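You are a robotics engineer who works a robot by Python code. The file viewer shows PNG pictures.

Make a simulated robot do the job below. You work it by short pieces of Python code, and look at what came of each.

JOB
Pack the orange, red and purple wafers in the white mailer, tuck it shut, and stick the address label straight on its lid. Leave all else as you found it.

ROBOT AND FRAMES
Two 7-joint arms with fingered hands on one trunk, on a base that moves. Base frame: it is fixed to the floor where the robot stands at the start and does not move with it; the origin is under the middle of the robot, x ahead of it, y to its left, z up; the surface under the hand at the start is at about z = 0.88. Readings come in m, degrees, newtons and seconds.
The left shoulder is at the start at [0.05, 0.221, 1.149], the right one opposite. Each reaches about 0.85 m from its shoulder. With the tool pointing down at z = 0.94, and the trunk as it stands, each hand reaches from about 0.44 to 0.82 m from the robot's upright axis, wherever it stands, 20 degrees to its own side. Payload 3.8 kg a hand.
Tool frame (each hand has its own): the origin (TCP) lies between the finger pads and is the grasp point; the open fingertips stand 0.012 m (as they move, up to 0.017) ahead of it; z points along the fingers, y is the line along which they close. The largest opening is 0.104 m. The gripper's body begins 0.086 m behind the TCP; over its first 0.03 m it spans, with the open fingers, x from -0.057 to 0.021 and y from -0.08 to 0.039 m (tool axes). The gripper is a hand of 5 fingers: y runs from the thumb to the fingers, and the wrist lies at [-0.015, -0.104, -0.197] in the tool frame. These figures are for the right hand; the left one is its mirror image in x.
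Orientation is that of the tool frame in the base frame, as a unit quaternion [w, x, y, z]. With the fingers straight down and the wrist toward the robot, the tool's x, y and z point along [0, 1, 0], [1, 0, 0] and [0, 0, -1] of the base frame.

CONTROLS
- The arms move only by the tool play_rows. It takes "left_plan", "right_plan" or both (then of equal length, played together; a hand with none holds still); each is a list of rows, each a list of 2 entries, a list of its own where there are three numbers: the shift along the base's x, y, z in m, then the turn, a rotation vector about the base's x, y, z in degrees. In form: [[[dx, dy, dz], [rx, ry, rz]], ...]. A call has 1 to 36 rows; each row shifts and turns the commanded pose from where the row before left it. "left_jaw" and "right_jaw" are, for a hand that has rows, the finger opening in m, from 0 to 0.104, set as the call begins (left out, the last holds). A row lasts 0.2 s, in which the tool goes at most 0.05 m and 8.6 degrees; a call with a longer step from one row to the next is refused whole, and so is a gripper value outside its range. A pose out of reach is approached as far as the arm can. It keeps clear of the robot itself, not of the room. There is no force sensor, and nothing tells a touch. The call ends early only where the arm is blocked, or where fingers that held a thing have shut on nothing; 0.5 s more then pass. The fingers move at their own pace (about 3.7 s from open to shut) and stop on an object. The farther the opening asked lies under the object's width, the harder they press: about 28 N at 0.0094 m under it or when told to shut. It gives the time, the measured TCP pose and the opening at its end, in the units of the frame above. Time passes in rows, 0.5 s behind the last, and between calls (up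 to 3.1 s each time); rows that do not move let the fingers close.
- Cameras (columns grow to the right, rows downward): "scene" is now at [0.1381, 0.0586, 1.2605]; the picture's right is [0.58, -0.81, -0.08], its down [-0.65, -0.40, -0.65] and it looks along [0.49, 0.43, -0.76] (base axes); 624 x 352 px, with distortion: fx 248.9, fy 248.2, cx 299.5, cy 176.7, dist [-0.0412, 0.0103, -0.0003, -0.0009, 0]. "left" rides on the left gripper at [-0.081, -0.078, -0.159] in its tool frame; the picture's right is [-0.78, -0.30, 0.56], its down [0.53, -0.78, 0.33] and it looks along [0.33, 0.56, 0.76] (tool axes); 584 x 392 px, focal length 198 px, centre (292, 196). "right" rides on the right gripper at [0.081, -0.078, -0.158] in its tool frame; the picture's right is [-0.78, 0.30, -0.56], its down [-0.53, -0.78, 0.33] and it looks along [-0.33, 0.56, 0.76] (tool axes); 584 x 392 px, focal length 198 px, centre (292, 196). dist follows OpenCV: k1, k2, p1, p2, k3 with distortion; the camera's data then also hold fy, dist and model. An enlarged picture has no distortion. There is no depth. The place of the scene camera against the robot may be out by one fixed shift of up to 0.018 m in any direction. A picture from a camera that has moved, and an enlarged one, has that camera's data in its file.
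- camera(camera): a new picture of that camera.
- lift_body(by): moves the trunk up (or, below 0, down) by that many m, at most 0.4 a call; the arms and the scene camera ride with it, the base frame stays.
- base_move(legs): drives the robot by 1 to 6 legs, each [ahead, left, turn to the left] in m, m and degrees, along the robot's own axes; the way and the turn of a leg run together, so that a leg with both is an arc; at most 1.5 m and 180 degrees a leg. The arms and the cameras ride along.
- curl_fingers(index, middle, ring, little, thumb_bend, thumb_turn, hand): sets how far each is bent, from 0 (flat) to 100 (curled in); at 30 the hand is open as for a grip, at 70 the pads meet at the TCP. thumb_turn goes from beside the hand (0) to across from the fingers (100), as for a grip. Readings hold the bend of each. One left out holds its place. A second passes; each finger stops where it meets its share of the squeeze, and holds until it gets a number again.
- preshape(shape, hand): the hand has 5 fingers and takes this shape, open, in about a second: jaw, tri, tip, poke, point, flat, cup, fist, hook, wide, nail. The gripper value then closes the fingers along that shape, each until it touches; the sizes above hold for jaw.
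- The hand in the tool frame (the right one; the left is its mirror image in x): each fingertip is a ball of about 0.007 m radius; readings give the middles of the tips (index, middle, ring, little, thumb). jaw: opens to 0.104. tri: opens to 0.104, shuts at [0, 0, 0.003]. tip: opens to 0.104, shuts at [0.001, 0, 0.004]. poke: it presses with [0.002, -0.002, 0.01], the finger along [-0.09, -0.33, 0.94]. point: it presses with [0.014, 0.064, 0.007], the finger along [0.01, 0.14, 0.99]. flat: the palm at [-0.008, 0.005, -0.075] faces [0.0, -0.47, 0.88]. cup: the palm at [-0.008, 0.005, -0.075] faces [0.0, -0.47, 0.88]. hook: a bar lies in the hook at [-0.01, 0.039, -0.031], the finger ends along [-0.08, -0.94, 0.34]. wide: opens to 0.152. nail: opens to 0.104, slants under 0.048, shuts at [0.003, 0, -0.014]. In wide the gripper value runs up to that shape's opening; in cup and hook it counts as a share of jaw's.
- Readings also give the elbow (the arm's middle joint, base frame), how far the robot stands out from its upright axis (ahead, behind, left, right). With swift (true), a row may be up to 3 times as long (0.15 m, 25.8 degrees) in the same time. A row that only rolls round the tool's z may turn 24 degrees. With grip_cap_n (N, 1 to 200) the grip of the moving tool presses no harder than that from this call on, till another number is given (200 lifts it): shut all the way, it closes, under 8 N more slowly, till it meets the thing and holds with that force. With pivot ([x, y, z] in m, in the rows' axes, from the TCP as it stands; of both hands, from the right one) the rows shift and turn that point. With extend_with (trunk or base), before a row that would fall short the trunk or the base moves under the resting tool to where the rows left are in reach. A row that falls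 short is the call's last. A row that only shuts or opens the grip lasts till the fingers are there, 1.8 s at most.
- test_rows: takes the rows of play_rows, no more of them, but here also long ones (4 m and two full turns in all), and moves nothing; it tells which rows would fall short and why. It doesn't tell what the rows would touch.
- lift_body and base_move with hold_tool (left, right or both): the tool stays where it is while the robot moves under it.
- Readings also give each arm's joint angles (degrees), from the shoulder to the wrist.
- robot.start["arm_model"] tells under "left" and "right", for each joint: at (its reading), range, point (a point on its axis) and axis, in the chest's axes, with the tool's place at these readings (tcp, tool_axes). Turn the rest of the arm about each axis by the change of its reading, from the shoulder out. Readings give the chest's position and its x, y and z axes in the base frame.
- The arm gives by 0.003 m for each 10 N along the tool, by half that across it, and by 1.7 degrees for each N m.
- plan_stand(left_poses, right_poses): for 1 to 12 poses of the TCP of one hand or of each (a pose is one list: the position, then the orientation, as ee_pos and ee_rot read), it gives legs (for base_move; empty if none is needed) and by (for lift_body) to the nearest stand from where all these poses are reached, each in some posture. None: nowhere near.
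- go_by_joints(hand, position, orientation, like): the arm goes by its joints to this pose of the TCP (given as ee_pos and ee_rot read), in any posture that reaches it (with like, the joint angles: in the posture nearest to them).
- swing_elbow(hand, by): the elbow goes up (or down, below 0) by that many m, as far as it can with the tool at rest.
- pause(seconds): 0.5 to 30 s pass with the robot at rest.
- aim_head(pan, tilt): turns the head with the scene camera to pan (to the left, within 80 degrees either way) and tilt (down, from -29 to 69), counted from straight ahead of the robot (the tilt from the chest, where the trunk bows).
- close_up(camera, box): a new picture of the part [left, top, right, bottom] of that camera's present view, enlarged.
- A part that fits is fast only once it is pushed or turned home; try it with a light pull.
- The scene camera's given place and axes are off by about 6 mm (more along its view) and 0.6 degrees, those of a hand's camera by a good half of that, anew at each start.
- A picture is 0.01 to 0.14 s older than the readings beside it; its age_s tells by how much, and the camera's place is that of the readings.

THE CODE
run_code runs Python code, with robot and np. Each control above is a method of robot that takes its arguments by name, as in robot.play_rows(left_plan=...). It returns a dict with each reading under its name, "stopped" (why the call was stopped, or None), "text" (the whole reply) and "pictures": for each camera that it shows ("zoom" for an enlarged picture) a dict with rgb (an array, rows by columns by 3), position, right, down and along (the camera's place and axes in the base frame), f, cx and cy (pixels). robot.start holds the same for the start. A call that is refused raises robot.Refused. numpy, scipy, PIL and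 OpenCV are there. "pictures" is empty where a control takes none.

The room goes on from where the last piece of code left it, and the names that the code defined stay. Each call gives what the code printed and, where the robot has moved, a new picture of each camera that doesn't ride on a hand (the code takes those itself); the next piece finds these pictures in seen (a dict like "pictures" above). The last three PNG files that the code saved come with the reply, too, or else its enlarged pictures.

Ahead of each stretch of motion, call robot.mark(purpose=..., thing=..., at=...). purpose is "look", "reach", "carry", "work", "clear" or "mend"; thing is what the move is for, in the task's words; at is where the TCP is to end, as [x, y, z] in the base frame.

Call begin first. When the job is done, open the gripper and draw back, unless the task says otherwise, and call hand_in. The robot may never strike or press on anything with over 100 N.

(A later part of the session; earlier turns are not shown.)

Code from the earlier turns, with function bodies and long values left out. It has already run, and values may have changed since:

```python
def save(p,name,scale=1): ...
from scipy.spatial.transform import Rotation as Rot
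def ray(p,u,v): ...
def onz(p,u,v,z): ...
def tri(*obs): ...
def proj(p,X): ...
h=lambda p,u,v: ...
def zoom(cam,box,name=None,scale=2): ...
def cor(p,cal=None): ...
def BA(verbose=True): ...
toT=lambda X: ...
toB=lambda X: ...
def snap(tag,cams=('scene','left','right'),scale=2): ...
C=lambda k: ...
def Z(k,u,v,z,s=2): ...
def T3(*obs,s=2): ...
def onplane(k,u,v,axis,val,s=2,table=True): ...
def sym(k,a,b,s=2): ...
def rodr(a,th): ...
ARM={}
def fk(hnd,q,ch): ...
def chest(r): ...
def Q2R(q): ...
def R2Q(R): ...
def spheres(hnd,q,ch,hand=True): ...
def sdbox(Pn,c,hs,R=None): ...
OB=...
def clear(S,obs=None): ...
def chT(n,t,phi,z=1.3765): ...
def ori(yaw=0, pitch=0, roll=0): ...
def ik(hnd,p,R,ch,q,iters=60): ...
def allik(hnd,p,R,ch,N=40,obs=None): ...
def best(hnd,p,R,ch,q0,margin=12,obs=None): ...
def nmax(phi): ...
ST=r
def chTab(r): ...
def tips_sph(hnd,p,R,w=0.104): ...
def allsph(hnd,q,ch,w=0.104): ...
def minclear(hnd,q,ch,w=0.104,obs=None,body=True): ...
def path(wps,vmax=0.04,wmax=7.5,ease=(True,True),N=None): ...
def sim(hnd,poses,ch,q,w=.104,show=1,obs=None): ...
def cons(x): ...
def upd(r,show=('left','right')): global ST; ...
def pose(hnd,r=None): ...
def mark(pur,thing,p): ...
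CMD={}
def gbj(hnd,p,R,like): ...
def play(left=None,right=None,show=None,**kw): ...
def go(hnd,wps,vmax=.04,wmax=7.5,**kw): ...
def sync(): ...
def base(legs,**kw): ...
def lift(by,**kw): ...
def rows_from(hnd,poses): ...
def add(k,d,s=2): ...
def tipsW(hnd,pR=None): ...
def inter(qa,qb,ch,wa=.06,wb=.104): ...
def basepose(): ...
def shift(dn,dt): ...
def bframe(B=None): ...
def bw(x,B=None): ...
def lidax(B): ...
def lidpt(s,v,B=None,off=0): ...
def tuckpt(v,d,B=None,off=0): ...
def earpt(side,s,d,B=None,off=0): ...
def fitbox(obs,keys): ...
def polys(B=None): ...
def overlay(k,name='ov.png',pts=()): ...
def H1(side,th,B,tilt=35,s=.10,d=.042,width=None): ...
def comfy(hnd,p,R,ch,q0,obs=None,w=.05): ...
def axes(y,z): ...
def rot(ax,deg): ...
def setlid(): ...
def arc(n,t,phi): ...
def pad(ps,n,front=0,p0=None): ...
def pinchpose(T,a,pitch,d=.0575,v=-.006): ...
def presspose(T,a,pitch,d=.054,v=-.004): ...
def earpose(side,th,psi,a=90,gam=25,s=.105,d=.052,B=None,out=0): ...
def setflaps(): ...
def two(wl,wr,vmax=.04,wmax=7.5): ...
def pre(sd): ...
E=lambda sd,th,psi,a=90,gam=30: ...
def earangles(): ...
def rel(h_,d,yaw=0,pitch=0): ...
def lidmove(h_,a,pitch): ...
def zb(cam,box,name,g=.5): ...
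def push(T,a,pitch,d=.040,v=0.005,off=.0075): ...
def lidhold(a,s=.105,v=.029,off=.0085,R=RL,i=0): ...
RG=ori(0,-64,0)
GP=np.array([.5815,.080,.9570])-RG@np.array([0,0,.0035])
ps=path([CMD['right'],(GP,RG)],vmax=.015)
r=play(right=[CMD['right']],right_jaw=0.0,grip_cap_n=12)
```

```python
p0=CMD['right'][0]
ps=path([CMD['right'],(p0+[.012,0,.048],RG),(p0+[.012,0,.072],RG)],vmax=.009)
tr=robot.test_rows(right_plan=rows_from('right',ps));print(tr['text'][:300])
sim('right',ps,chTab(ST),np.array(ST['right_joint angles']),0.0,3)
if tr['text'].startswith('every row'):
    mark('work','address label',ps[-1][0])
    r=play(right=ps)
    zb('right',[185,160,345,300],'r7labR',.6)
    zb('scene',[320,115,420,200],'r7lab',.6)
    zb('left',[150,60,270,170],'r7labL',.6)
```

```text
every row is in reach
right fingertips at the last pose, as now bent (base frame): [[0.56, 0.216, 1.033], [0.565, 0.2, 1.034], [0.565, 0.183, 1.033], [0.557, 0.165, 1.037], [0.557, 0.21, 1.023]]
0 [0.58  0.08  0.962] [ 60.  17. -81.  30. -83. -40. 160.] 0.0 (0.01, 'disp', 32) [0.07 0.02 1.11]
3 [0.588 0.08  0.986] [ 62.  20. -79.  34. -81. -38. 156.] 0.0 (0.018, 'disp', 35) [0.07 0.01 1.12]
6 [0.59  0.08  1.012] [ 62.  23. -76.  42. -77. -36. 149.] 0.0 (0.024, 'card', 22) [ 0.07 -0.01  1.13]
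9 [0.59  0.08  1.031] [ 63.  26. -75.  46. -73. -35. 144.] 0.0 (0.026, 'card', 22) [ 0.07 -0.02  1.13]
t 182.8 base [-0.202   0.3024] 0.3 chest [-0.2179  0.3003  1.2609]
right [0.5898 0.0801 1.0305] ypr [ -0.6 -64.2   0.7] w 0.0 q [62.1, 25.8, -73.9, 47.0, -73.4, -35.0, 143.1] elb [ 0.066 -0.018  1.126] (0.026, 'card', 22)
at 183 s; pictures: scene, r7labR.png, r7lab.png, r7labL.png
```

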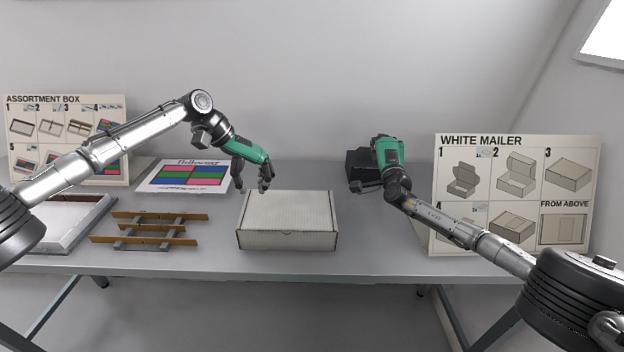

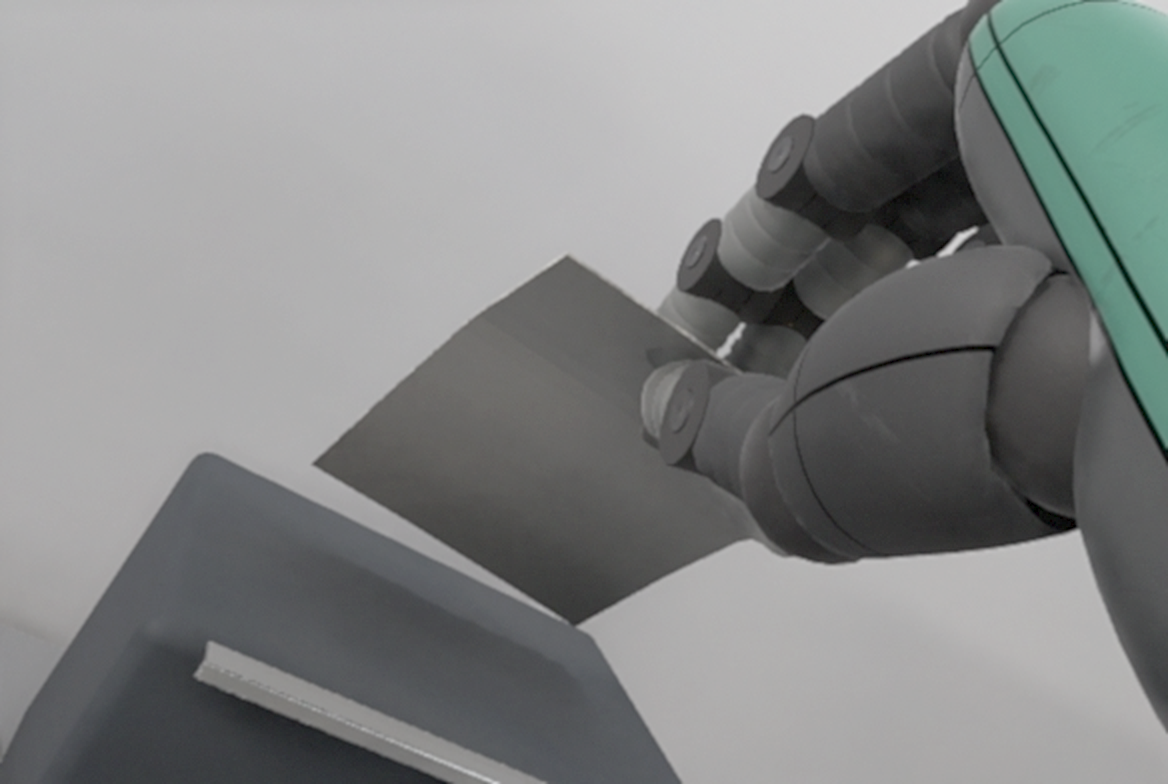

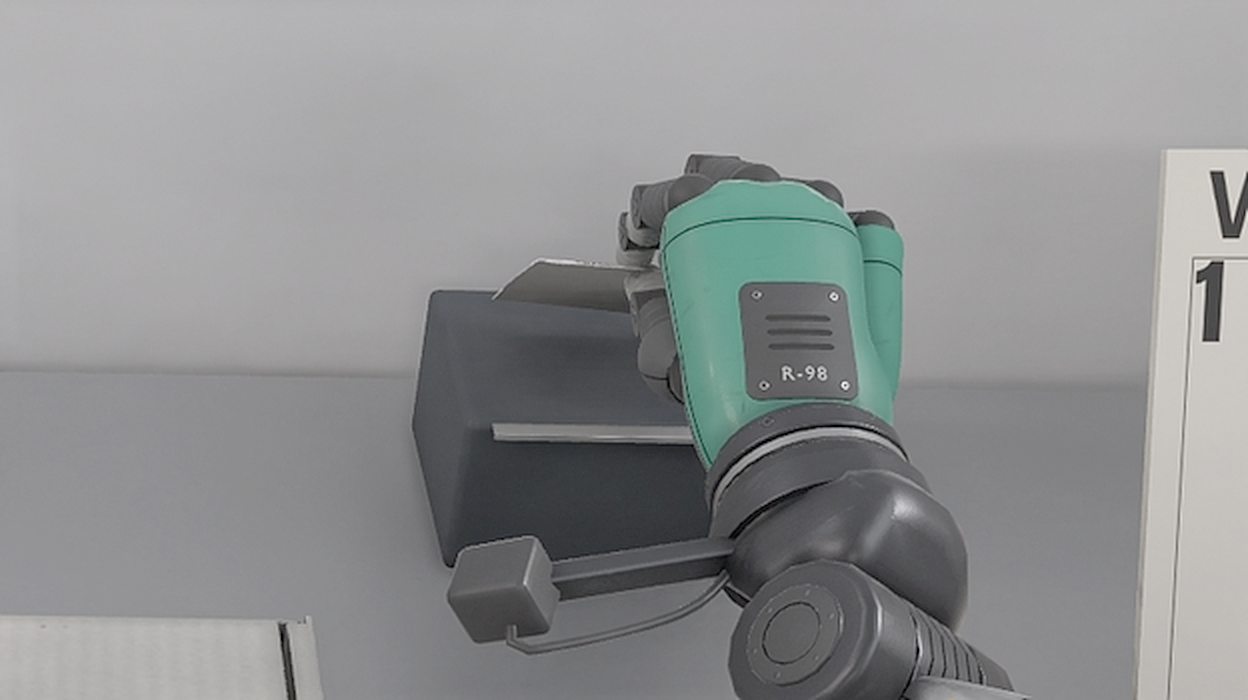

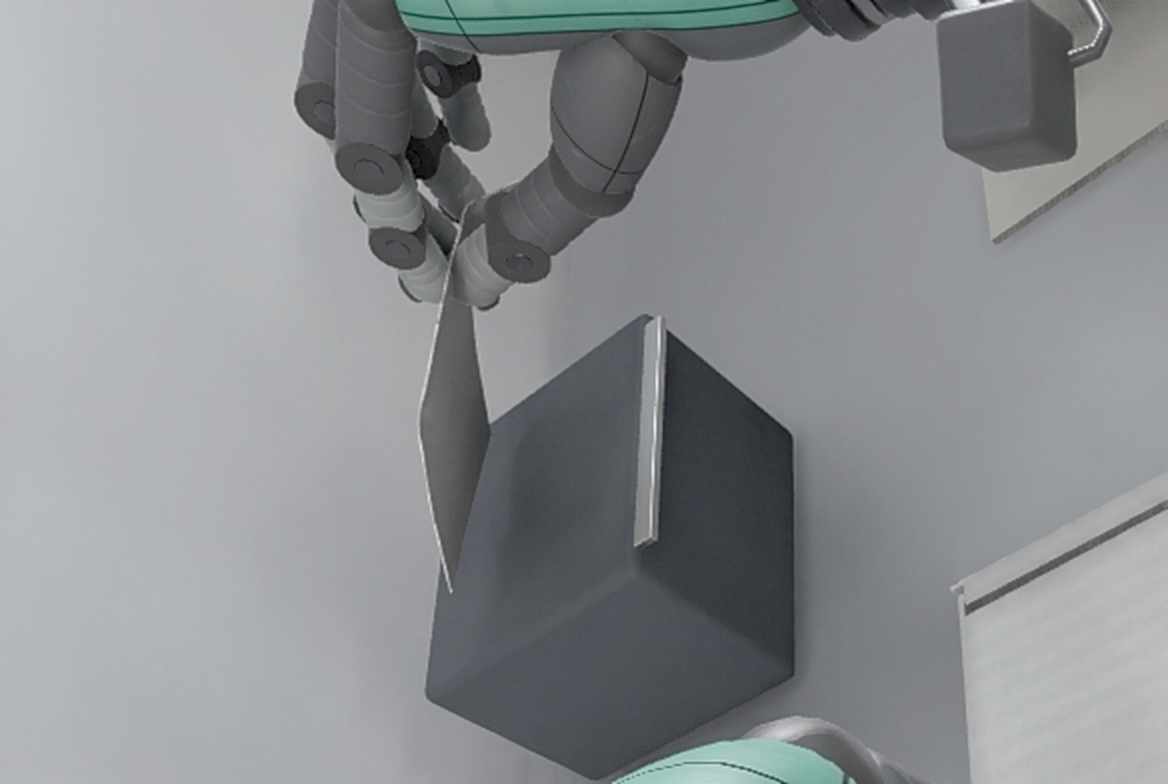

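```python
FL=T3(('r7lab',541,260),('r7labL',421,415));BL=T3(('r7lab',493,299),('r7labL',451,594))
print(FL,BL,np.linalg.norm(FL[0]-BL[0]))
print(T3(('r7lab',541,260),('r7labL',421,415),('r7labR',566+19,255+19)))
print(T3(('r7lab',493,299),('r7labL',451,594),('r7labR',312+15,464+15)))
print('BR',T3(('r7labL',491,432),('r7labR',575+15,626+15)))
print('BL',T3(('r7labL',451,594),('r7labR',312+15,464+15)))
print('FL',T3(('r7labL',421,415),('r7labR',566+19,255+19)))
d=BL[0]-FL[0];print('yaw',np.degrees(np.arctan2(d[1],d[0])),'droop',np.degrees(np.arctan2(-d[2],np.hypot(d[0],d[1]))))
print(ST['right_fingertips'],CMD['right'][0])
print(OB)
```

```text
(array([0.6151, 0.1211, 1.0271]), array([0.001, 0.001])) (array([0.6743, 0.1227, 0.9766]), array([0.0013, 0.0013])) 0.07783128627966075
(array([0.6115, 0.1176, 1.0314]), array([0.0056, 0.0063, 0.0113]))
(array([0.6818, 0.1178, 0.9708]), array([0.0029, 0.0032, 0.003 ]))
BR (array([0.6848, 0.0338, 0.9618]), array([0.0026, 0.0026]))
BL (array([0.6845, 0.1148, 0.9697]), array([0.0026, 0.0026]))
FL (array([0.6195, 0.1106, 1.0315]), array([0.0081, 0.0081]))
yaw 1.5349847328938389 droop 40.41432116453241
[[0.0053, 0.0059, 0.0034], [-0.0097, 0.0063, 0.0038], [-0.0266, 0.0014, -0.0011], [-0.0429, 0.0031, -0.0122], [0.0011, -0.0037, 0.0021]] [0.5904 0.08   1.0305]
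{'card': (array([ 0.3926, -0.2199,  1.0157]), array([0.2106, 0.1498, 0.003 ]), array([[-0.0311,  0.5002,  0.8654],
       [ 0.9995,  0.0169,  0.0262],
       [-0.0016,  0.8658, -0.5004]])), 'rib': ([0.44, -0.22, 0.91], array([0.06 , 0.005, 0.04 ]), None), 'back': ([1.279, 0, 1], array([0.5, 3. , 2. ]), None), 'side': ([0, -0.976, 1], array([3. , 0.5, 2. ]), None), 'win': ([0.2, -0.476, 1.73], array([0.47, 0.03, 0.5 ]), None), 'disp': ([0.656, 0.086, 0.92], array([0.054, 0.059, 0.037]), None), 'table': ([0.507, 0.5, 0.8645], array([0.247, 0.95 , 0.025]), None), 'lid': (array([0.3993, 0.3355, 0.96  ]), array([0.0745, 0.106 , 0.002 ]), array([[-1.    ,  0.0015,  0.    ],
       [ 0.0015,  1.    ,  0.    ],
       [ 0.    ,  0.    , -1.    ]])), 'box': (array([0.3978, 0.3355, 0.924 ]), array([0.078, 0.12 , 0.037]), array([[ 1.    ,  0.0015,  0.    ],
       [-0.0015,  1.    , -0.    ],
       [-0.    ,  0.    ,  1.    ]])), 'rack': ([0.375, 0.68, 0.9], array([0.07 , 0.125, 0.025]), None), 'alid': ([0.612, 0.66, 0.9], array([0.097, 0.135, 0.015]), None), 'tuck': (array([0.3248, 0.3356, 0.926 ]), array([0.034, 0.103, 0.002]), array([[-0.    ,  0.0015,  1.    ],
       [ 0.    ,  1.    , -0.0015],
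       [-1.    ,  0.    , -0.    ]])), 'earL': (array([0.3939, 0.442 , 0.927 ]), array([0.05 , 0.033, 0.002]), array([[-1.    ,  0.0001, -0.0015],
       [ 0.0015,  0.0349, -0.9994],
       [ 0.    , -0.9994, -0.0349]])), 'earR': (array([0.3936, 0.2291, 0.927 ]), array([0.05 , 0.033, 0.002]), array([[-1.    , -0.0001, -0.0015],
       [ 0.0015, -0.0349, -0.9994],
       [ 0.    , -0.9994,  0.0349]]))}
at 183 s; pictures: none, as the robot has not moved
```

```python
ch=chTab(ST);qR=np.array(ST['right_joint angles']);qL=np.array(ST['left_joint angles'])
RC=ori(0,-64,0)
pH=np.array([.362,.318,1.043])
psC=path([CMD['right'],(np.array([.54,.125,1.052]),RC),(np.array([.41,.27,1.052]),RC),(pH,RC)],vmax=.03)
Q=sim('right',psC,ch,qR,0.0,2)
print([inter(qL,q,ch,.026,0.0) for q in Q[-4:]])
Q2=sim('right',path([(pH,RC),(np.array([.35,.318,.985]),RC)],vmax=.02),ch,Q[-1],0.0,1)
print(ARM['right']['lim'],ARM['left']['lim'])
for yaw in (-75,-60,-45,-30):
  for pitch in (4,-15,-30):
    R=ori(yaw,pitch,-2)
    p=np.array([.435,.318,.967])-R@np.array(ST['left_fingertips'][1])
    ps=path([CMD['left'],(p,R)])
    q=sim('left',ps,ch,qL,.026,0)[-1]
    print(yaw,pitch,q.round(),round(np.linalg.norm(fk('left',q,ch)[0]-p),4),inter(q,Q2[-1],ch,.026,0.0),tipsW('left',(p,R))[:,2].round(3))
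```

```text
0 [0.581 0.088 1.036] [ 61.  28. -72.  53. -70. -35. 137.] 0.0 (0.037, 'card', 22) [ 0.06 -0.03  1.13]
2 [0.543 0.122 1.052] [ 57.  33. -69.  70. -58. -41. 120.] 0.0 (0.057, 'box', 27) [ 0.04 -0.05  1.12]
4 [0.503 0.165 1.052] [ 53.  34. -70.  82. -53. -48. 111.] 0.0 (0.056, 'lid', 27) [ 0.03 -0.06  1.1 ]
6 [0.464 0.209 1.052] [ 51.  32. -71.  89. -52. -56. 105.] 0.0 (0.06, 'box', 24) [ 0.03 -0.05  1.09]
8 [0.425 0.254 1.052] [ 49.  29. -72.  95. -52. -63.  99.] 0.0 (0.065, 'lid', 31) [ 0.02 -0.04  1.08]
10 [0.384 0.297 1.048] [ 46.  25. -75.  99. -54. -69.  95.] 0.0 (0.063, 'lid', 36) [ 0.02 -0.02  1.06]
12 [0.362 0.318 1.043] [ 45.  22. -76. 100. -56. -73.  93.] 0.0 (0.058, 'lid', 36) [ 0.02 -0.    1.06]
[0.073, 0.05, 0.038, 0.034]
0 [0.358 0.318 1.024] [ 43.  22. -78.  98. -58. -73.  96.] 0.0 (0.039, 'lid', 36) [ 0.01 -0.    1.05]
1 [0.354 0.318 1.004] [ 42.  21. -79.  95. -60. -73.  99.] 0.0 (0.021, 'box', 36) [0.01 0.   1.05]
2 [0.35  0.318 0.985] [ 41.  21. -80.  93. -62. -73. 101.] 0.0 (0.006, 'box', 36) [0.   0.   1.04]
[[ -66.  170.]
 [ -23.  147.]
 [-147.  147.]
 [   2.  144.]
 [-164.  164.]
 [-115.  115.]
 [-172.  172.]] [[ -66.  170.]
 [ -23.  147.]
 [-147.  147.]
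 [   2.  144.]
 [-164.  164.]
 [-115.  115.]
 [-172.  172.]]
-75 4 [ 79.   8. -72.  34.  97. -69. -56.] 0.0 0.049 [0.967 0.967 0.969 0.98  0.97 ]
-75 -15 [ 69.  17. -62.  45. 107. -61. -66.] 0.0001 0.047 [0.967 0.967 0.97  0.981 0.957]
-75 -30 [ 61.  18. -53.  42. 118. -61. -81.] 0.0 0.043 [0.967 0.967 0.97  0.98  0.948]
-60 4 [ 77.  16. -75.  51.  90. -61. -31.] 0.0 0.036 [0.967 0.967 0.969 0.98  0.97 ]
-60 -15 [ 66.  26. -66.  64.  96. -46. -40.] 0.0 0.035 [0.967 0.967 0.97  0.981 0.957]
-60 -30 [ 54.  28. -56.  66. 109. -38. -60.] 0.0 0.036 [0.967 0.967 0.97  0.98  0.948]
-45 4 [ 77.  19. -79.  61.  80. -56.  -6.] 0.0 0.024 [0.967 0.967 0.969 0.98  0.97 ]
-45 -15 [ 67.  31. -74.  77.  74. -36.  -5.] 0.0 0.019 [0.967 0.967 0.97  0.981 0.957]
-45 -30 [ 57.  35. -68.  81.  78. -19. -16.] 0.0 0.021 [0.967 0.967 0.97  0.98  0.948]
-30 4 [ 79.  20. -82.  67.  68. -56.  19.] 0.0 0.014 [0.967 0.967 0.969 0.98  0.97 ]
-30 -15 [ 67.  31. -76.  84.  45. -40.  32.] 0.0 0.003 [0.967 0.967 0.97  0.981 0.957]
-30 -30 [ 49.  32. -61.  89.  23. -28.  35.] 0.0 -0.011 [0.967 0.967 0.97  0.98  0.948]
at 183 s; pictures: none, as the robot has not moved
```

```python
mark('carry','address label',[.35,.318,.985])
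r=play(right=psC)
zb('right',[165,160,345,330],'r8R',.6)
zb('scene',[228,160,348,260],'r8S',.8)
zb('left',[235,80,405,270],'r8L',.8)
print(ST['right_fingertips'])
```

```text
t 185.8 base [-0.202   0.3023] 0.3 chest [-0.2187  0.2999  1.26  ]
right [0.3598 0.3182 1.0428] ypr [ -0.5 -64.2   0.6] w 0.0 q [45.2, 22.3, -77.3, 99.8, -55.5, -73.5, 93.9] elb [ 0.019 -0.003  1.056] (0.057, 'lid', 36)
[[0.0071, 0.0073, 0.0044], [-0.0108, 0.0058, 0.004], [-0.0273, 0.0016, -0.0003], [-0.0429, 0.0031, -0.0122], [0.0004, -0.004, 0.0033]]
at 186 s; pictures: scene, r8R.png, r8S.png, r8L.png
```

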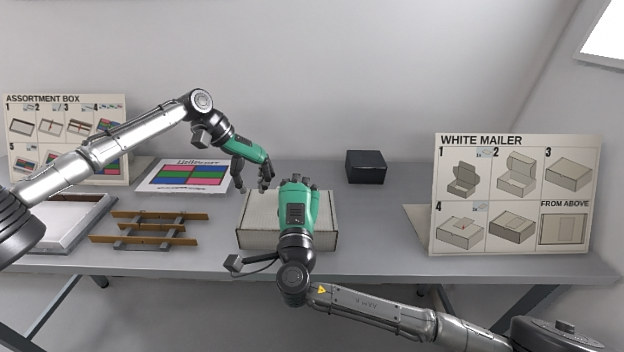

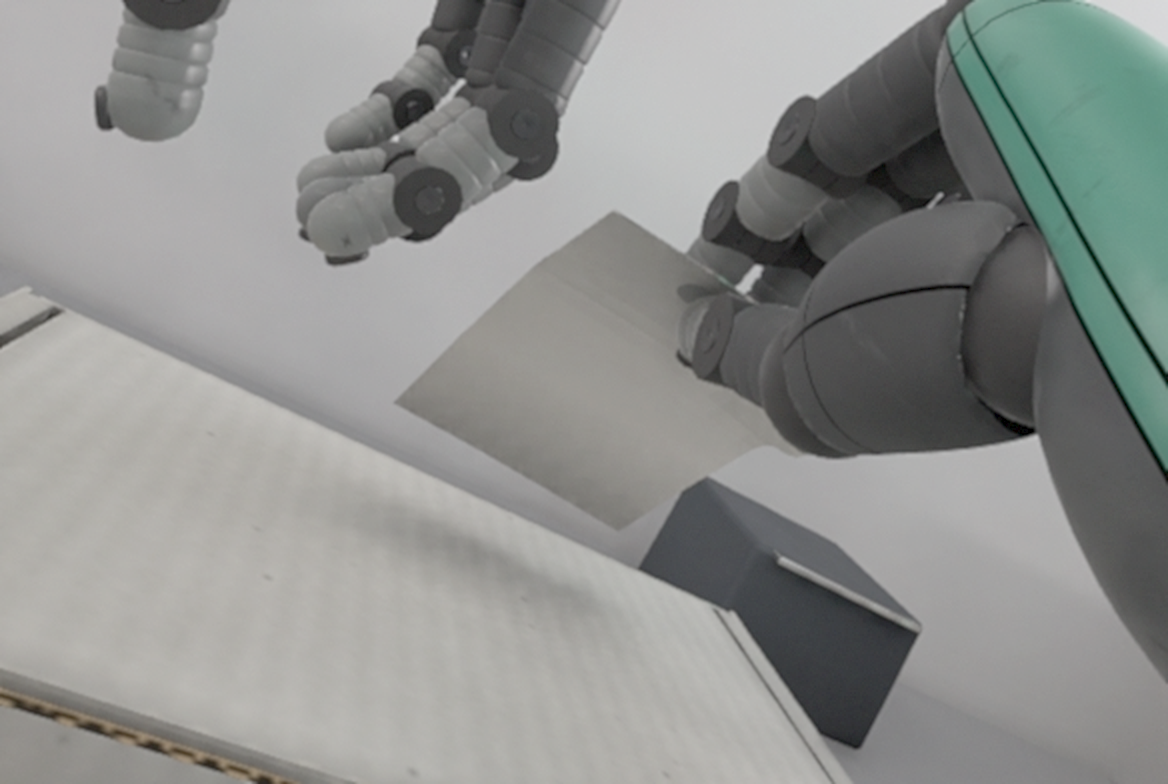

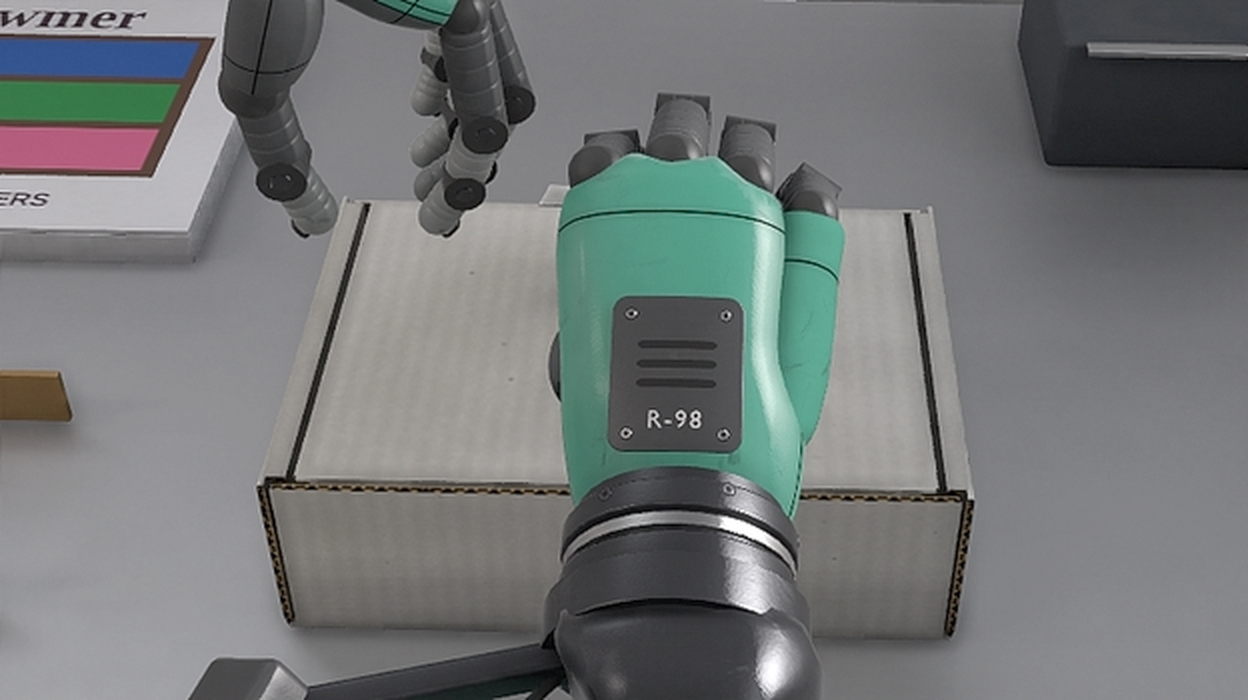

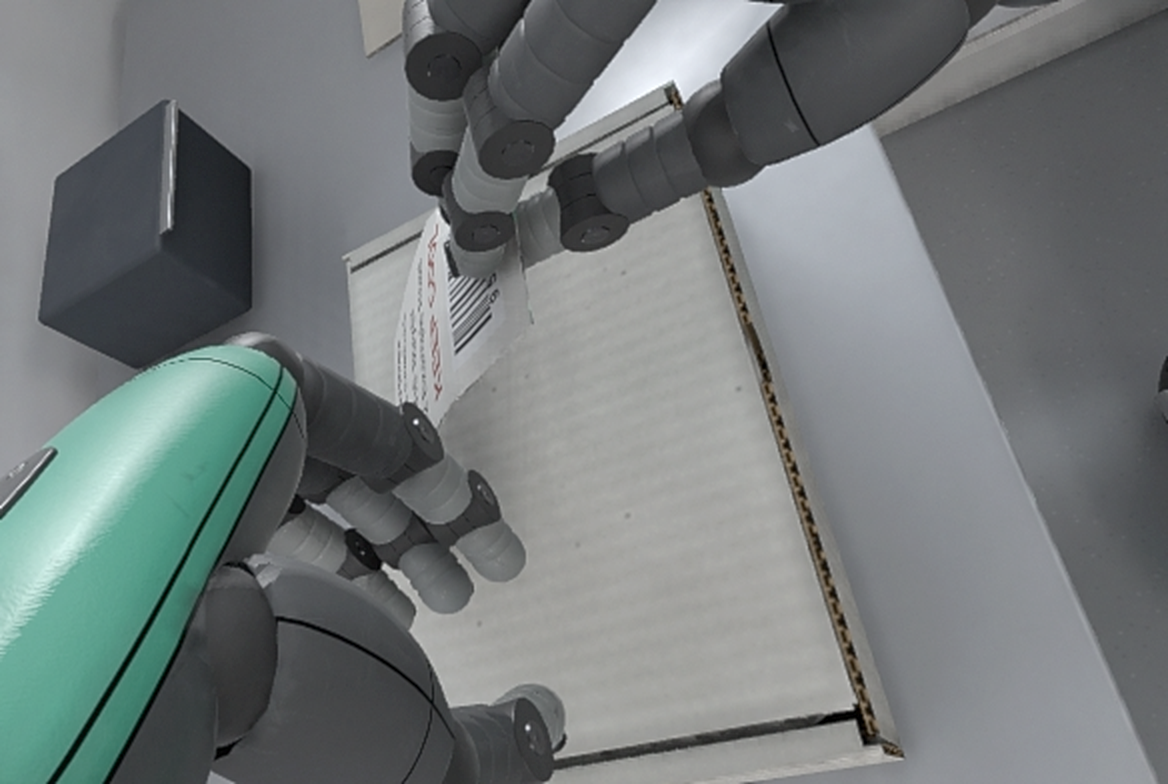

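```python
zb('scene',[262,172,302,202],'r9S',1.0)
zb('left',[268,115,328,195],'r9L',1.0)
zb('right',[205,195,315,285],'r9R',1.0)
```

```text
at 186 s; pictures: r9S.png, r9L.png, r9R.png
```

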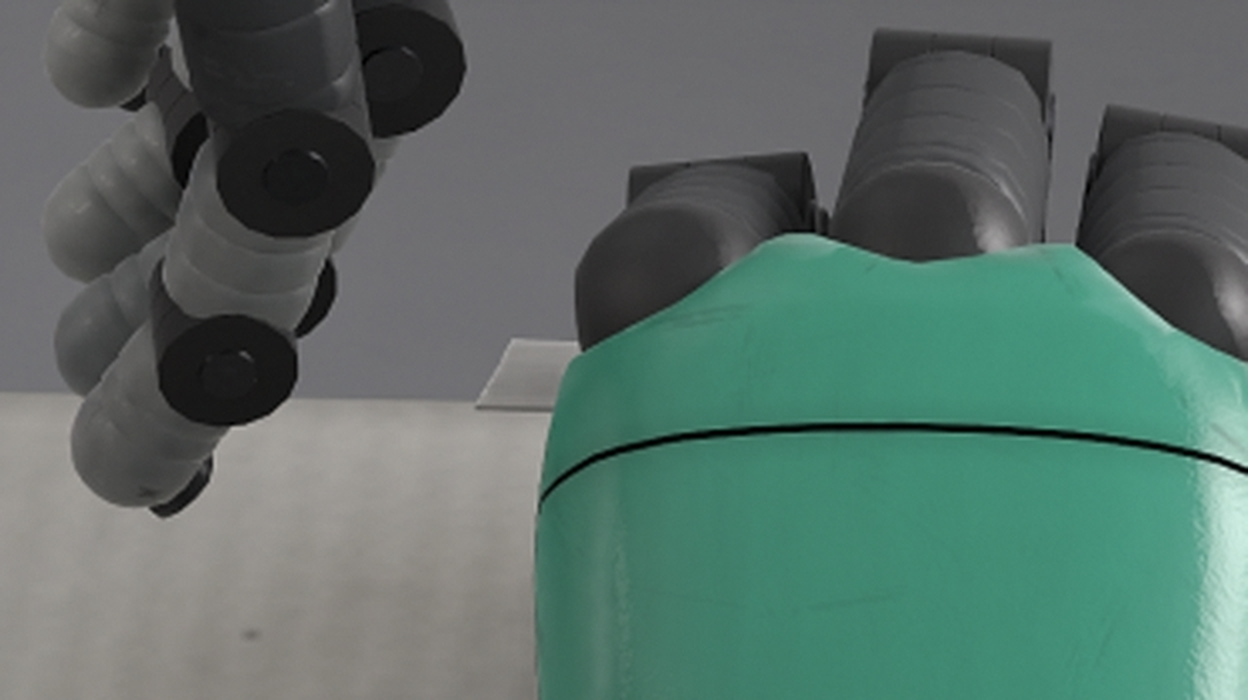

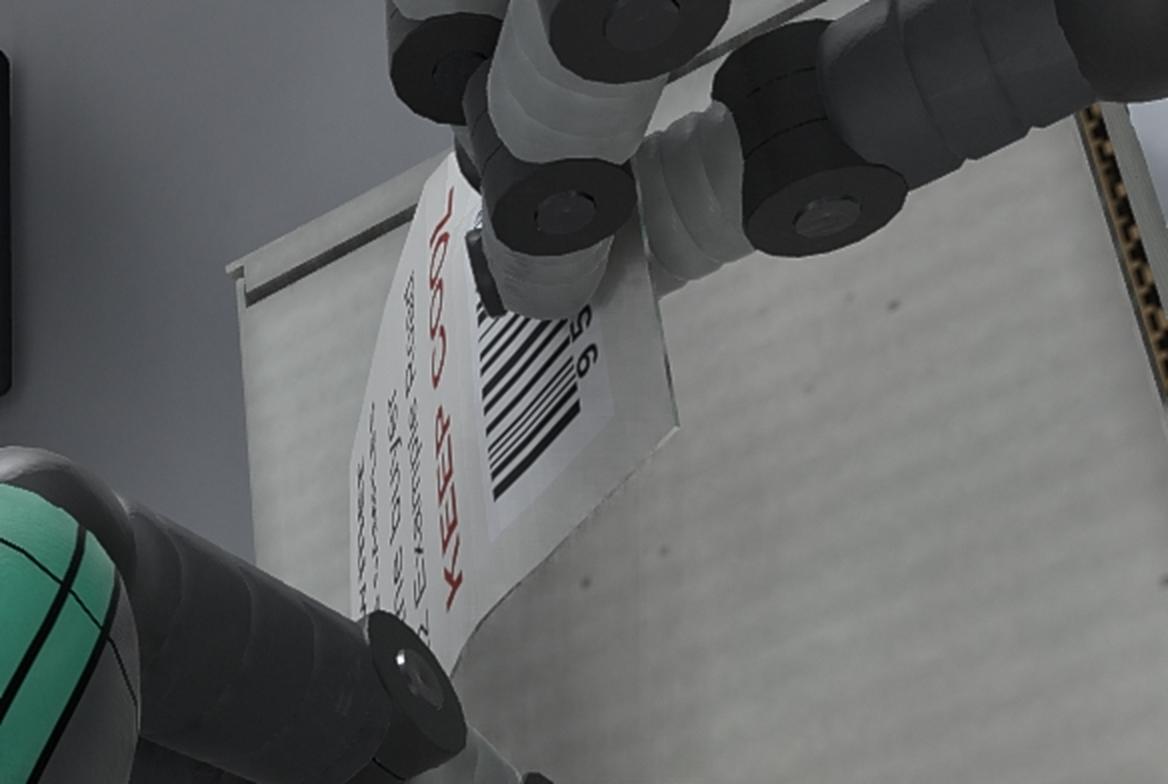

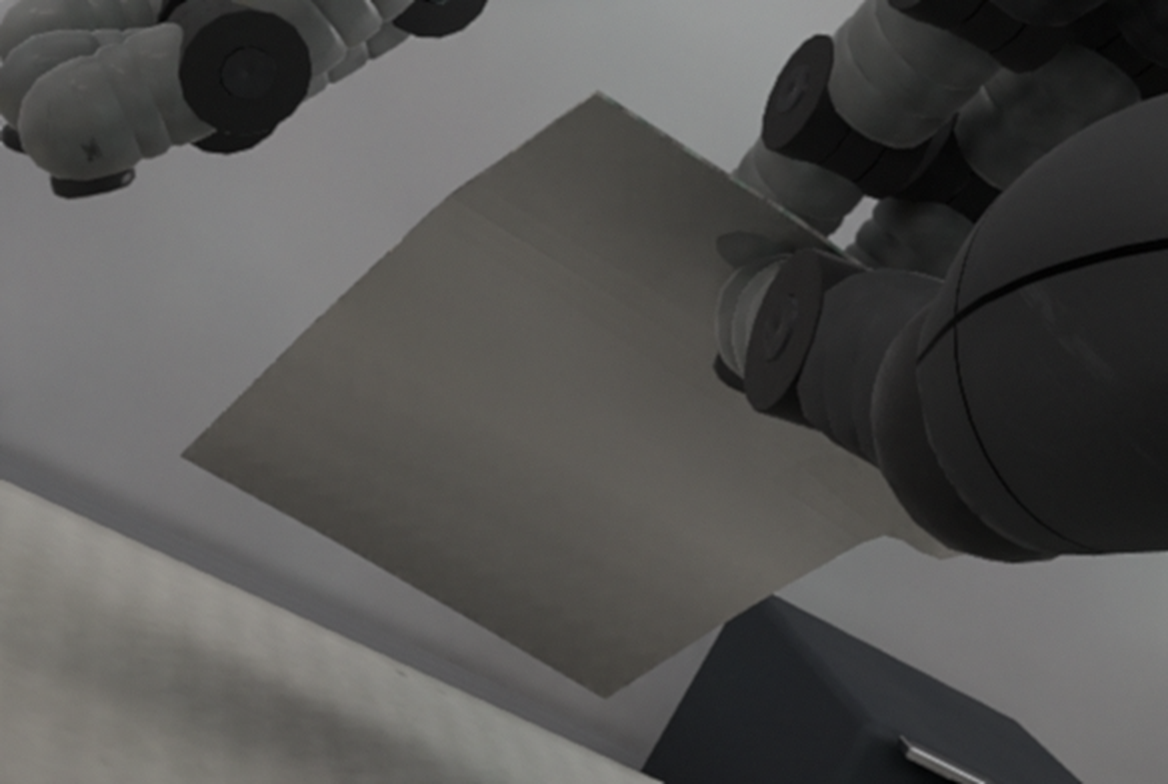

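```python
from scipy.optimize import least_squares
def adj(k,x):
    c=dict(C(k));R=Rot.from_rotvec(x[3:6]).as_matrix()
    c['position']=np.array(c['position'])+x[:3]
    for a in ('right','down','along'):c[a]=R@np.array(c[a])
    return c
def bundle(obs,groups,zs={},ds=[],init={},sig=(.004,.012)):
    names=list(obs);G=list(groups);gi={k:i for i,g in enumerate(G) for k in groups[g]}
    X0=[init[n] if n in init else (T3(*obs[n])[0] if len(obs[n])>1 else Z(*obs[n][0],zs[n])) for n in names]
    def res(x):
        cs=x[:6*len(G)].reshape(-1,6);X=x[6*len(G):].reshape(-1,3);o=[];cam={}
        for n,p in zip(names,X):
            for k,u,v in obs[n]:
                if k not in cam:cam[k]=adj(k,cs[gi[k]]) if k in gi else C(k)
                o+=list((proj(cam[k],toB(p))[0]*2-[u,v])/2.5)
            if n in zs:o.append((p[2]-zs[n])/.001)
        for a,b,d in ds:o.append((np.linalg.norm(X[names.index(a)]-X[names.index(b)])-d)/.0005)
        return np.r_[o,cs[:,:3].ravel()/sig[0],cs[:,3:].ravel()/sig[1]]
    s=least_squares(res,np.r_[np.zeros(6*len(G)),np.ravel(X0)],loss='soft_l1',x_scale=.01)
    print('rms',np.sqrt(np.mean(s.fun**2)).round(2),'max',abs(s.fun).max().round(1));print(s.x[:6*len(G)].reshape(-1,6).round(4))
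    X=dict(zip(names,s.x[6*len(G):].reshape(-1,3)))
    for n in X:print(n,X[n].round(4))
    return X,dict(zip(G,s.x[:6*len(G)].reshape(-1,6)))
obs=dict(FL=[('r9S',476,407),('r9L',679,427),('r9R',599,91)],BR=[('r9L',351,460),('r9R',607,699)],
 d1=[('r8S',500,272),('r8R',210,433),('r8L',479,623)],d2=[('r8S',511,379),('r8R',267,577),('r8L',627,515)],
 lBR=[('r8S',904,213),('r8R',714,609),('r9L',247,306)],lBL=[('r8S',371,204),('r8R',62,311)],
 lFR=[('r8S',936,484),('r8L',671,100)],lFL=[('r8S',295,475),('r8L',857,705)],
 ldip=[('r9S',229,371),('r9R',248,70),('r8L',483,497)],rdip=[('r9R',792,90),('r9L',564,212)],rip=[('r9R',780,328),('r9L',826,217)],
 pl=[('r8S',1088,50),('r8R',778,559),('r8L',166,231)],lidx=[('r9S',136,443),('r9R',82,122),('r8L',500,556)],
 bendR=[('r9L',424,184),('r9R',884,536)])
X,cs=bundle(obs,{'L':['r8L','r9L'],'R':['r8R','r9R']},zs={k:.960 for k in ['d1','d2','lBR','lBL','lFR','lFL']})
o,d=ray(adj('r9R',cs['R']),90,228);o,d=toT(o),toT(d)
for s in np.arange(.24,.30,.005):
    p=o+s*d;print(p.round(4),np.linalg.norm(p-X['BR']).round(4),np.linalg.norm(p-X['FL']).round(4))
```

```text
rms 1.42 max 10.6
[[-0.0031  0.0048 -0.0015  0.0014 -0.001  -0.0039]
 [ 0.0071  0.0029 -0.0002 -0.005  -0.0061 -0.0043]]
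FL [0.358  0.36   1.0519]
BR [0.4427 0.2863 0.9771]
d1 [0.4317 0.3963 0.96  ]
d2 [0.3738 0.3755 0.9603]
lBR [0.4735 0.2277 0.9594]
lBL [0.4721 0.4431 0.9596]
lFR [0.3255 0.2281 0.9611]
lFL [0.3256 0.4429 0.9602]
ldip [0.3846 0.3881 1.035 ]
rdip [0.361  0.3406 1.0633]
rip [0.3427 0.3356 1.0408]
pl [0.599  0.1322 0.9575]
lidx [0.3896 0.3992 1.0212]
bendR [0.3984 0.2851 1.0218]
[0.415  0.3668 0.9884] 0.0859 0.0856
[0.4198 0.366  0.9872] 0.0836 0.0896
[0.4246 0.3652 0.9861] 0.0815 0.0938
[0.4294 0.3645 0.9849] 0.0797 0.098
[0.4342 0.3637 0.9838] 0.0782 0.1023
[0.439  0.3629 0.9826] 0.077 0.1066
[0.4438 0.3622 0.9815] 0.0761 0.111
[0.4486 0.3614 0.9804] 0.0755 0.1155
[0.4534 0.3607 0.9792] 0.0752 0.12
[0.4582 0.3599 0.9781] 0.0753 0.1245
[0.463  0.3591 0.9769] 0.0757 0.1291
[0.4678 0.3584 0.9758] 0.0764 0.1337
at 186 s; pictures: none, as the robot has not moved
```

```python
def layp(h,nfar=.4535,t=.310):
    f=.025+np.sqrt(.075**2-(h-.012)**2);return np.array([nfar-f-.003,t,.96+h-.003]),RC
ps=[(np.array([.367,.314,1.040]),RC),(np.array([.372,.3105,1.033]),RC),(np.array([.373,.310,1.026]),RC)]+[layp(h) for h in (.063,.056,.048,.040,.033,.028)]
sim('right',ps,chTab(ST),np.array(ST['right_joint angles']),0.0,2)
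mark('carry','address label',ps[-1][0])
r=play(right=ps)
zb('right',[165,160,345,330],'r10R',.6)
zb('scene',[228,170,348,255],'r10S',1.0)
zb('left',[255,100,385,230],'r10L',.9)
```

```text
0 [0.367 0.314 1.04 ] [ 46.  23. -77.  99. -55. -72.  95.] 0.0 (0.054, 'lid', 36) [ 0.02 -0.01  1.06]
2 [0.373 0.31  1.026] [ 45.  23. -77.  96. -56. -71.  97.] 0.0 (0.04, 'lid', 36) [ 0.02 -0.    1.06]
4 [0.365 0.31  1.013] [ 44.  23. -78.  96. -58. -72.  99.] 0.0 (0.027, 'lid', 36) [ 0.01 -0.01  1.05]
6 [0.356 0.31  0.997] [ 43.  23. -80.  95. -60. -73. 100.] 0.0 (0.013, 'box', 36) [ 0.01 -0.    1.05]
8 [0.352 0.31  0.985] [ 42.  22. -80.  94. -61. -73. 102.] 0.0 (0.004, 'box', 36) [ 0.01 -0.    1.04]
t 187.8 base [-0.202   0.3024] 0.3 chest [-0.2174  0.3004  1.2598]
right [0.351  0.31   0.9846] ypr [ -0.4 -64.1   0.4] w 0.0 q [41.5, 22.4, -80.6, 93.7, -61.7, -73.6, 102.3] elb [ 0.004 -0.004  1.043] (0.003, 'box', 36)
at 188 s; pictures: scene, r10R.png, r10S.png, r10L.png
```

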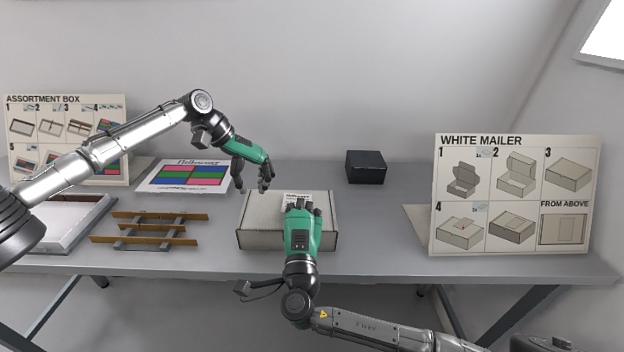

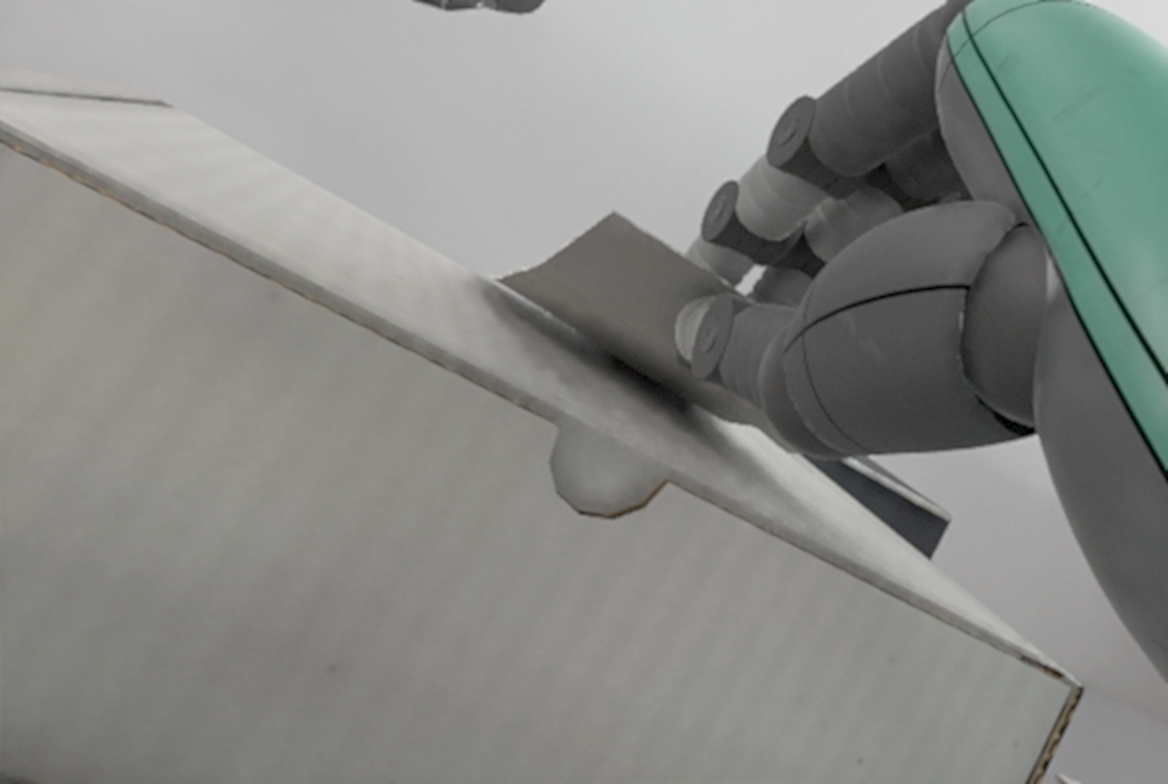

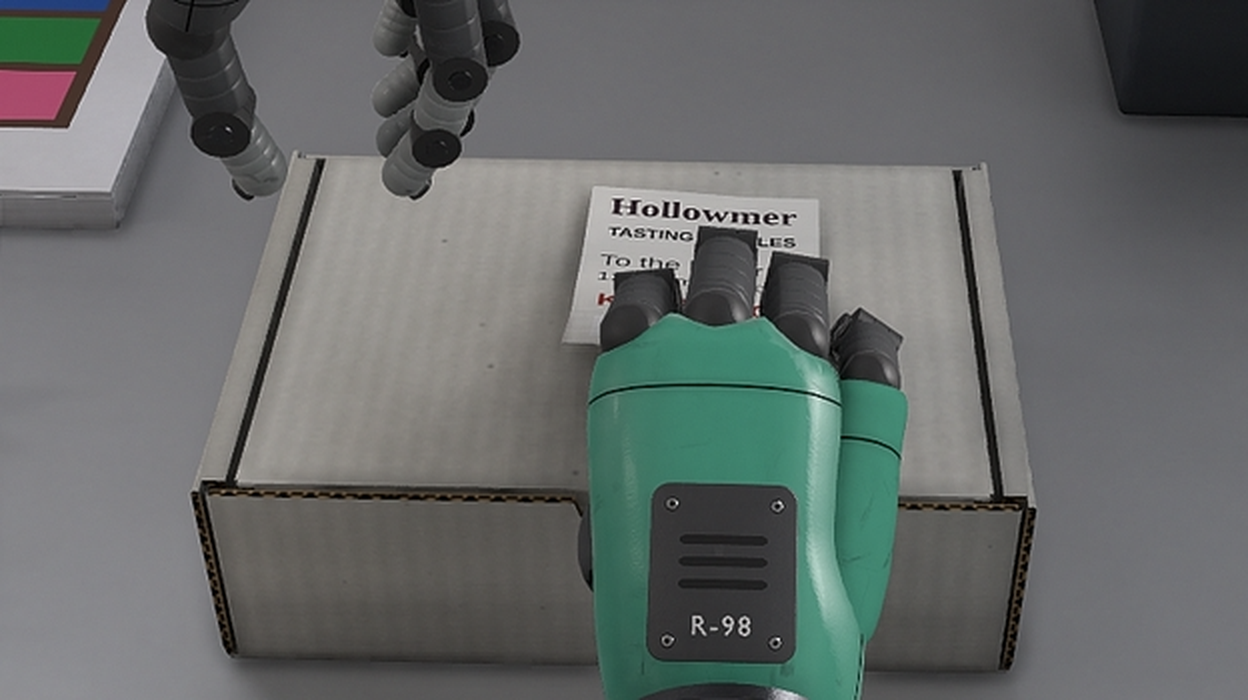

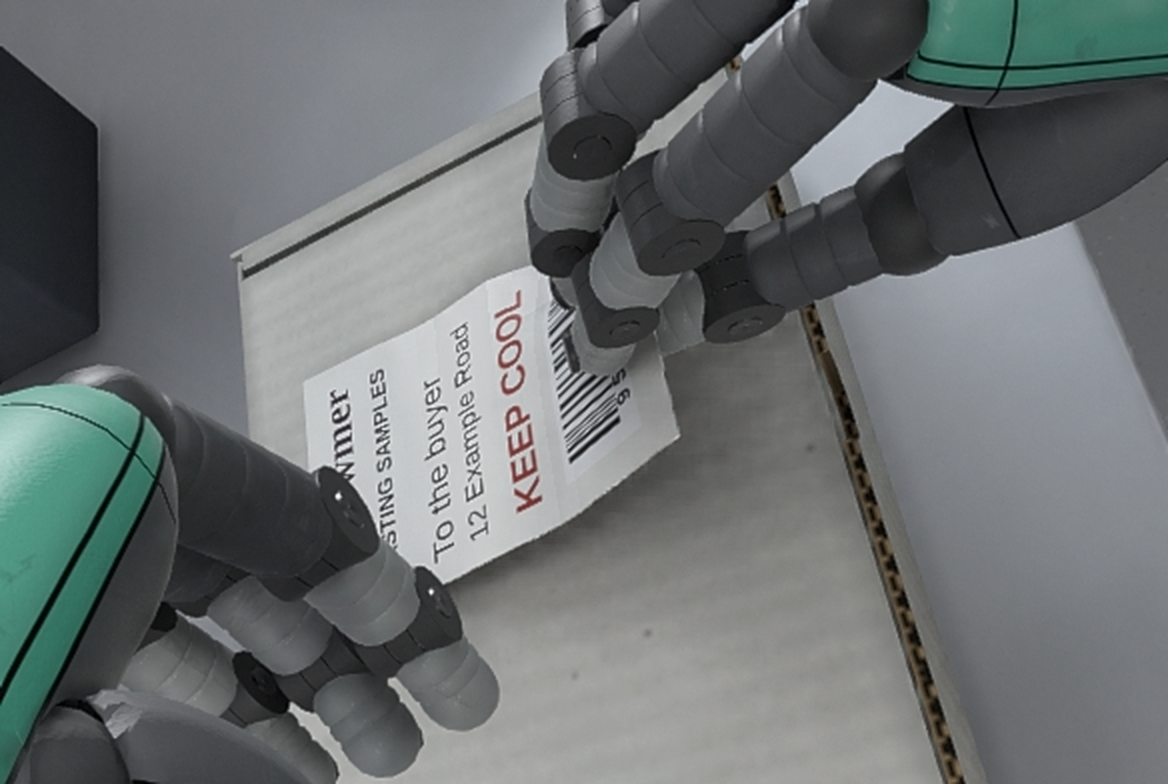

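```python
obs=dict(FL=[('r10S',562,343),('r10L',680,436),('r10R',614,211)],BR=[('r10L',304,381),('r10S',819,199)],BL=[('r10S',593,186),('r10R',497,279)],
 d2=[('r10S',481,366),('r10L',647,633)],d3=[('r10S',490,324),('r10L',575,676)],
 lBR=[('r10S',953,170),('r10L',244,279)],lBL=[('r10S',325,159),('r10R',170,106)],
 lFR=[('r10S',992,490)],lFL=[('r10S',237,478)],
 ldip=[('r10S',436,148),('r10L',436,605)],rdip=[('r10R',721,212),('r10L',625,326)],rip=[('r10R',711,338),('r10L',746,322)],
 lidx=[('r10S',403,176),('r10L',461,693)])
X,cs=bundle(obs,{'L':['r10L'],'R':['r10R']},zs={k:.960 for k in ['d3','d2','lBR','lBL','lFR','lFL']})
a=X['BL']-X['FL'];b=X['BL']-X['BR'];c=X['lBL']-X['lBR']
print(np.degrees(np.arctan2(a[1],a[0])),-np.degrees(np.arctan2(b[0],b[1])),-np.degrees(np.arctan2(c[0],c[1])),np.linalg.norm(a),np.linalg.norm(b))
print(Z('r10S',819,199,.9605),Z('r10S',820,250,.9605),Z('r10S',700,195,.9605))
cL=adj('r10L',cs['L'])
for u,v in [(304,381),(310,472),(385,342),(440,315),(485,280)]:print(toT(onz(cL,u/2,v/2,.9605)).round(4))
zb('scene',[275,185,320,215],'r11S',1.0)
```

```text
rms 0.91 max 5.2
[[-0.0045  0.0041 -0.0017  0.0011 -0.0031 -0.0024]
 [ 0.0056  0.0023  0.0012 -0.0033 -0.0075  0.0047]]
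FL [0.3482 0.351  0.9941]
BR [0.4538 0.2739 0.9613]
BL [0.4546 0.3453 0.9643]
d2 [0.3728 0.3755 0.9606]
d3 [0.3915 0.3789 0.9598]
lBR [0.4728 0.2276 0.9598]
lBL [0.4723 0.4441 0.96  ]
lFR [0.3271 0.2277 0.96  ]
lFL [0.3263 0.4429 0.96  ]
ldip [0.3837 0.3881 1.0357]
rdip [0.3507 0.331  1.0057]
rip [0.3325 0.3262 0.9831]
lidx [0.3881 0.399  1.0221]
-3.0294921176952516 -0.6427464928044244 0.11733928825604788 0.1106641717232738 0.07146646244235934
[0.4549 0.2738 0.9605] [0.4289 0.2741 0.9605] [0.4559 0.3138 0.9605]
[0.4542 0.2734 0.9605]
[0.4551 0.3024 0.9605]
[0.4272 0.273  0.9605]
[0.4098 0.2727 0.9605]
[0.3956 0.2685 0.9605]
at 188 s; pictures: r11S.png
```

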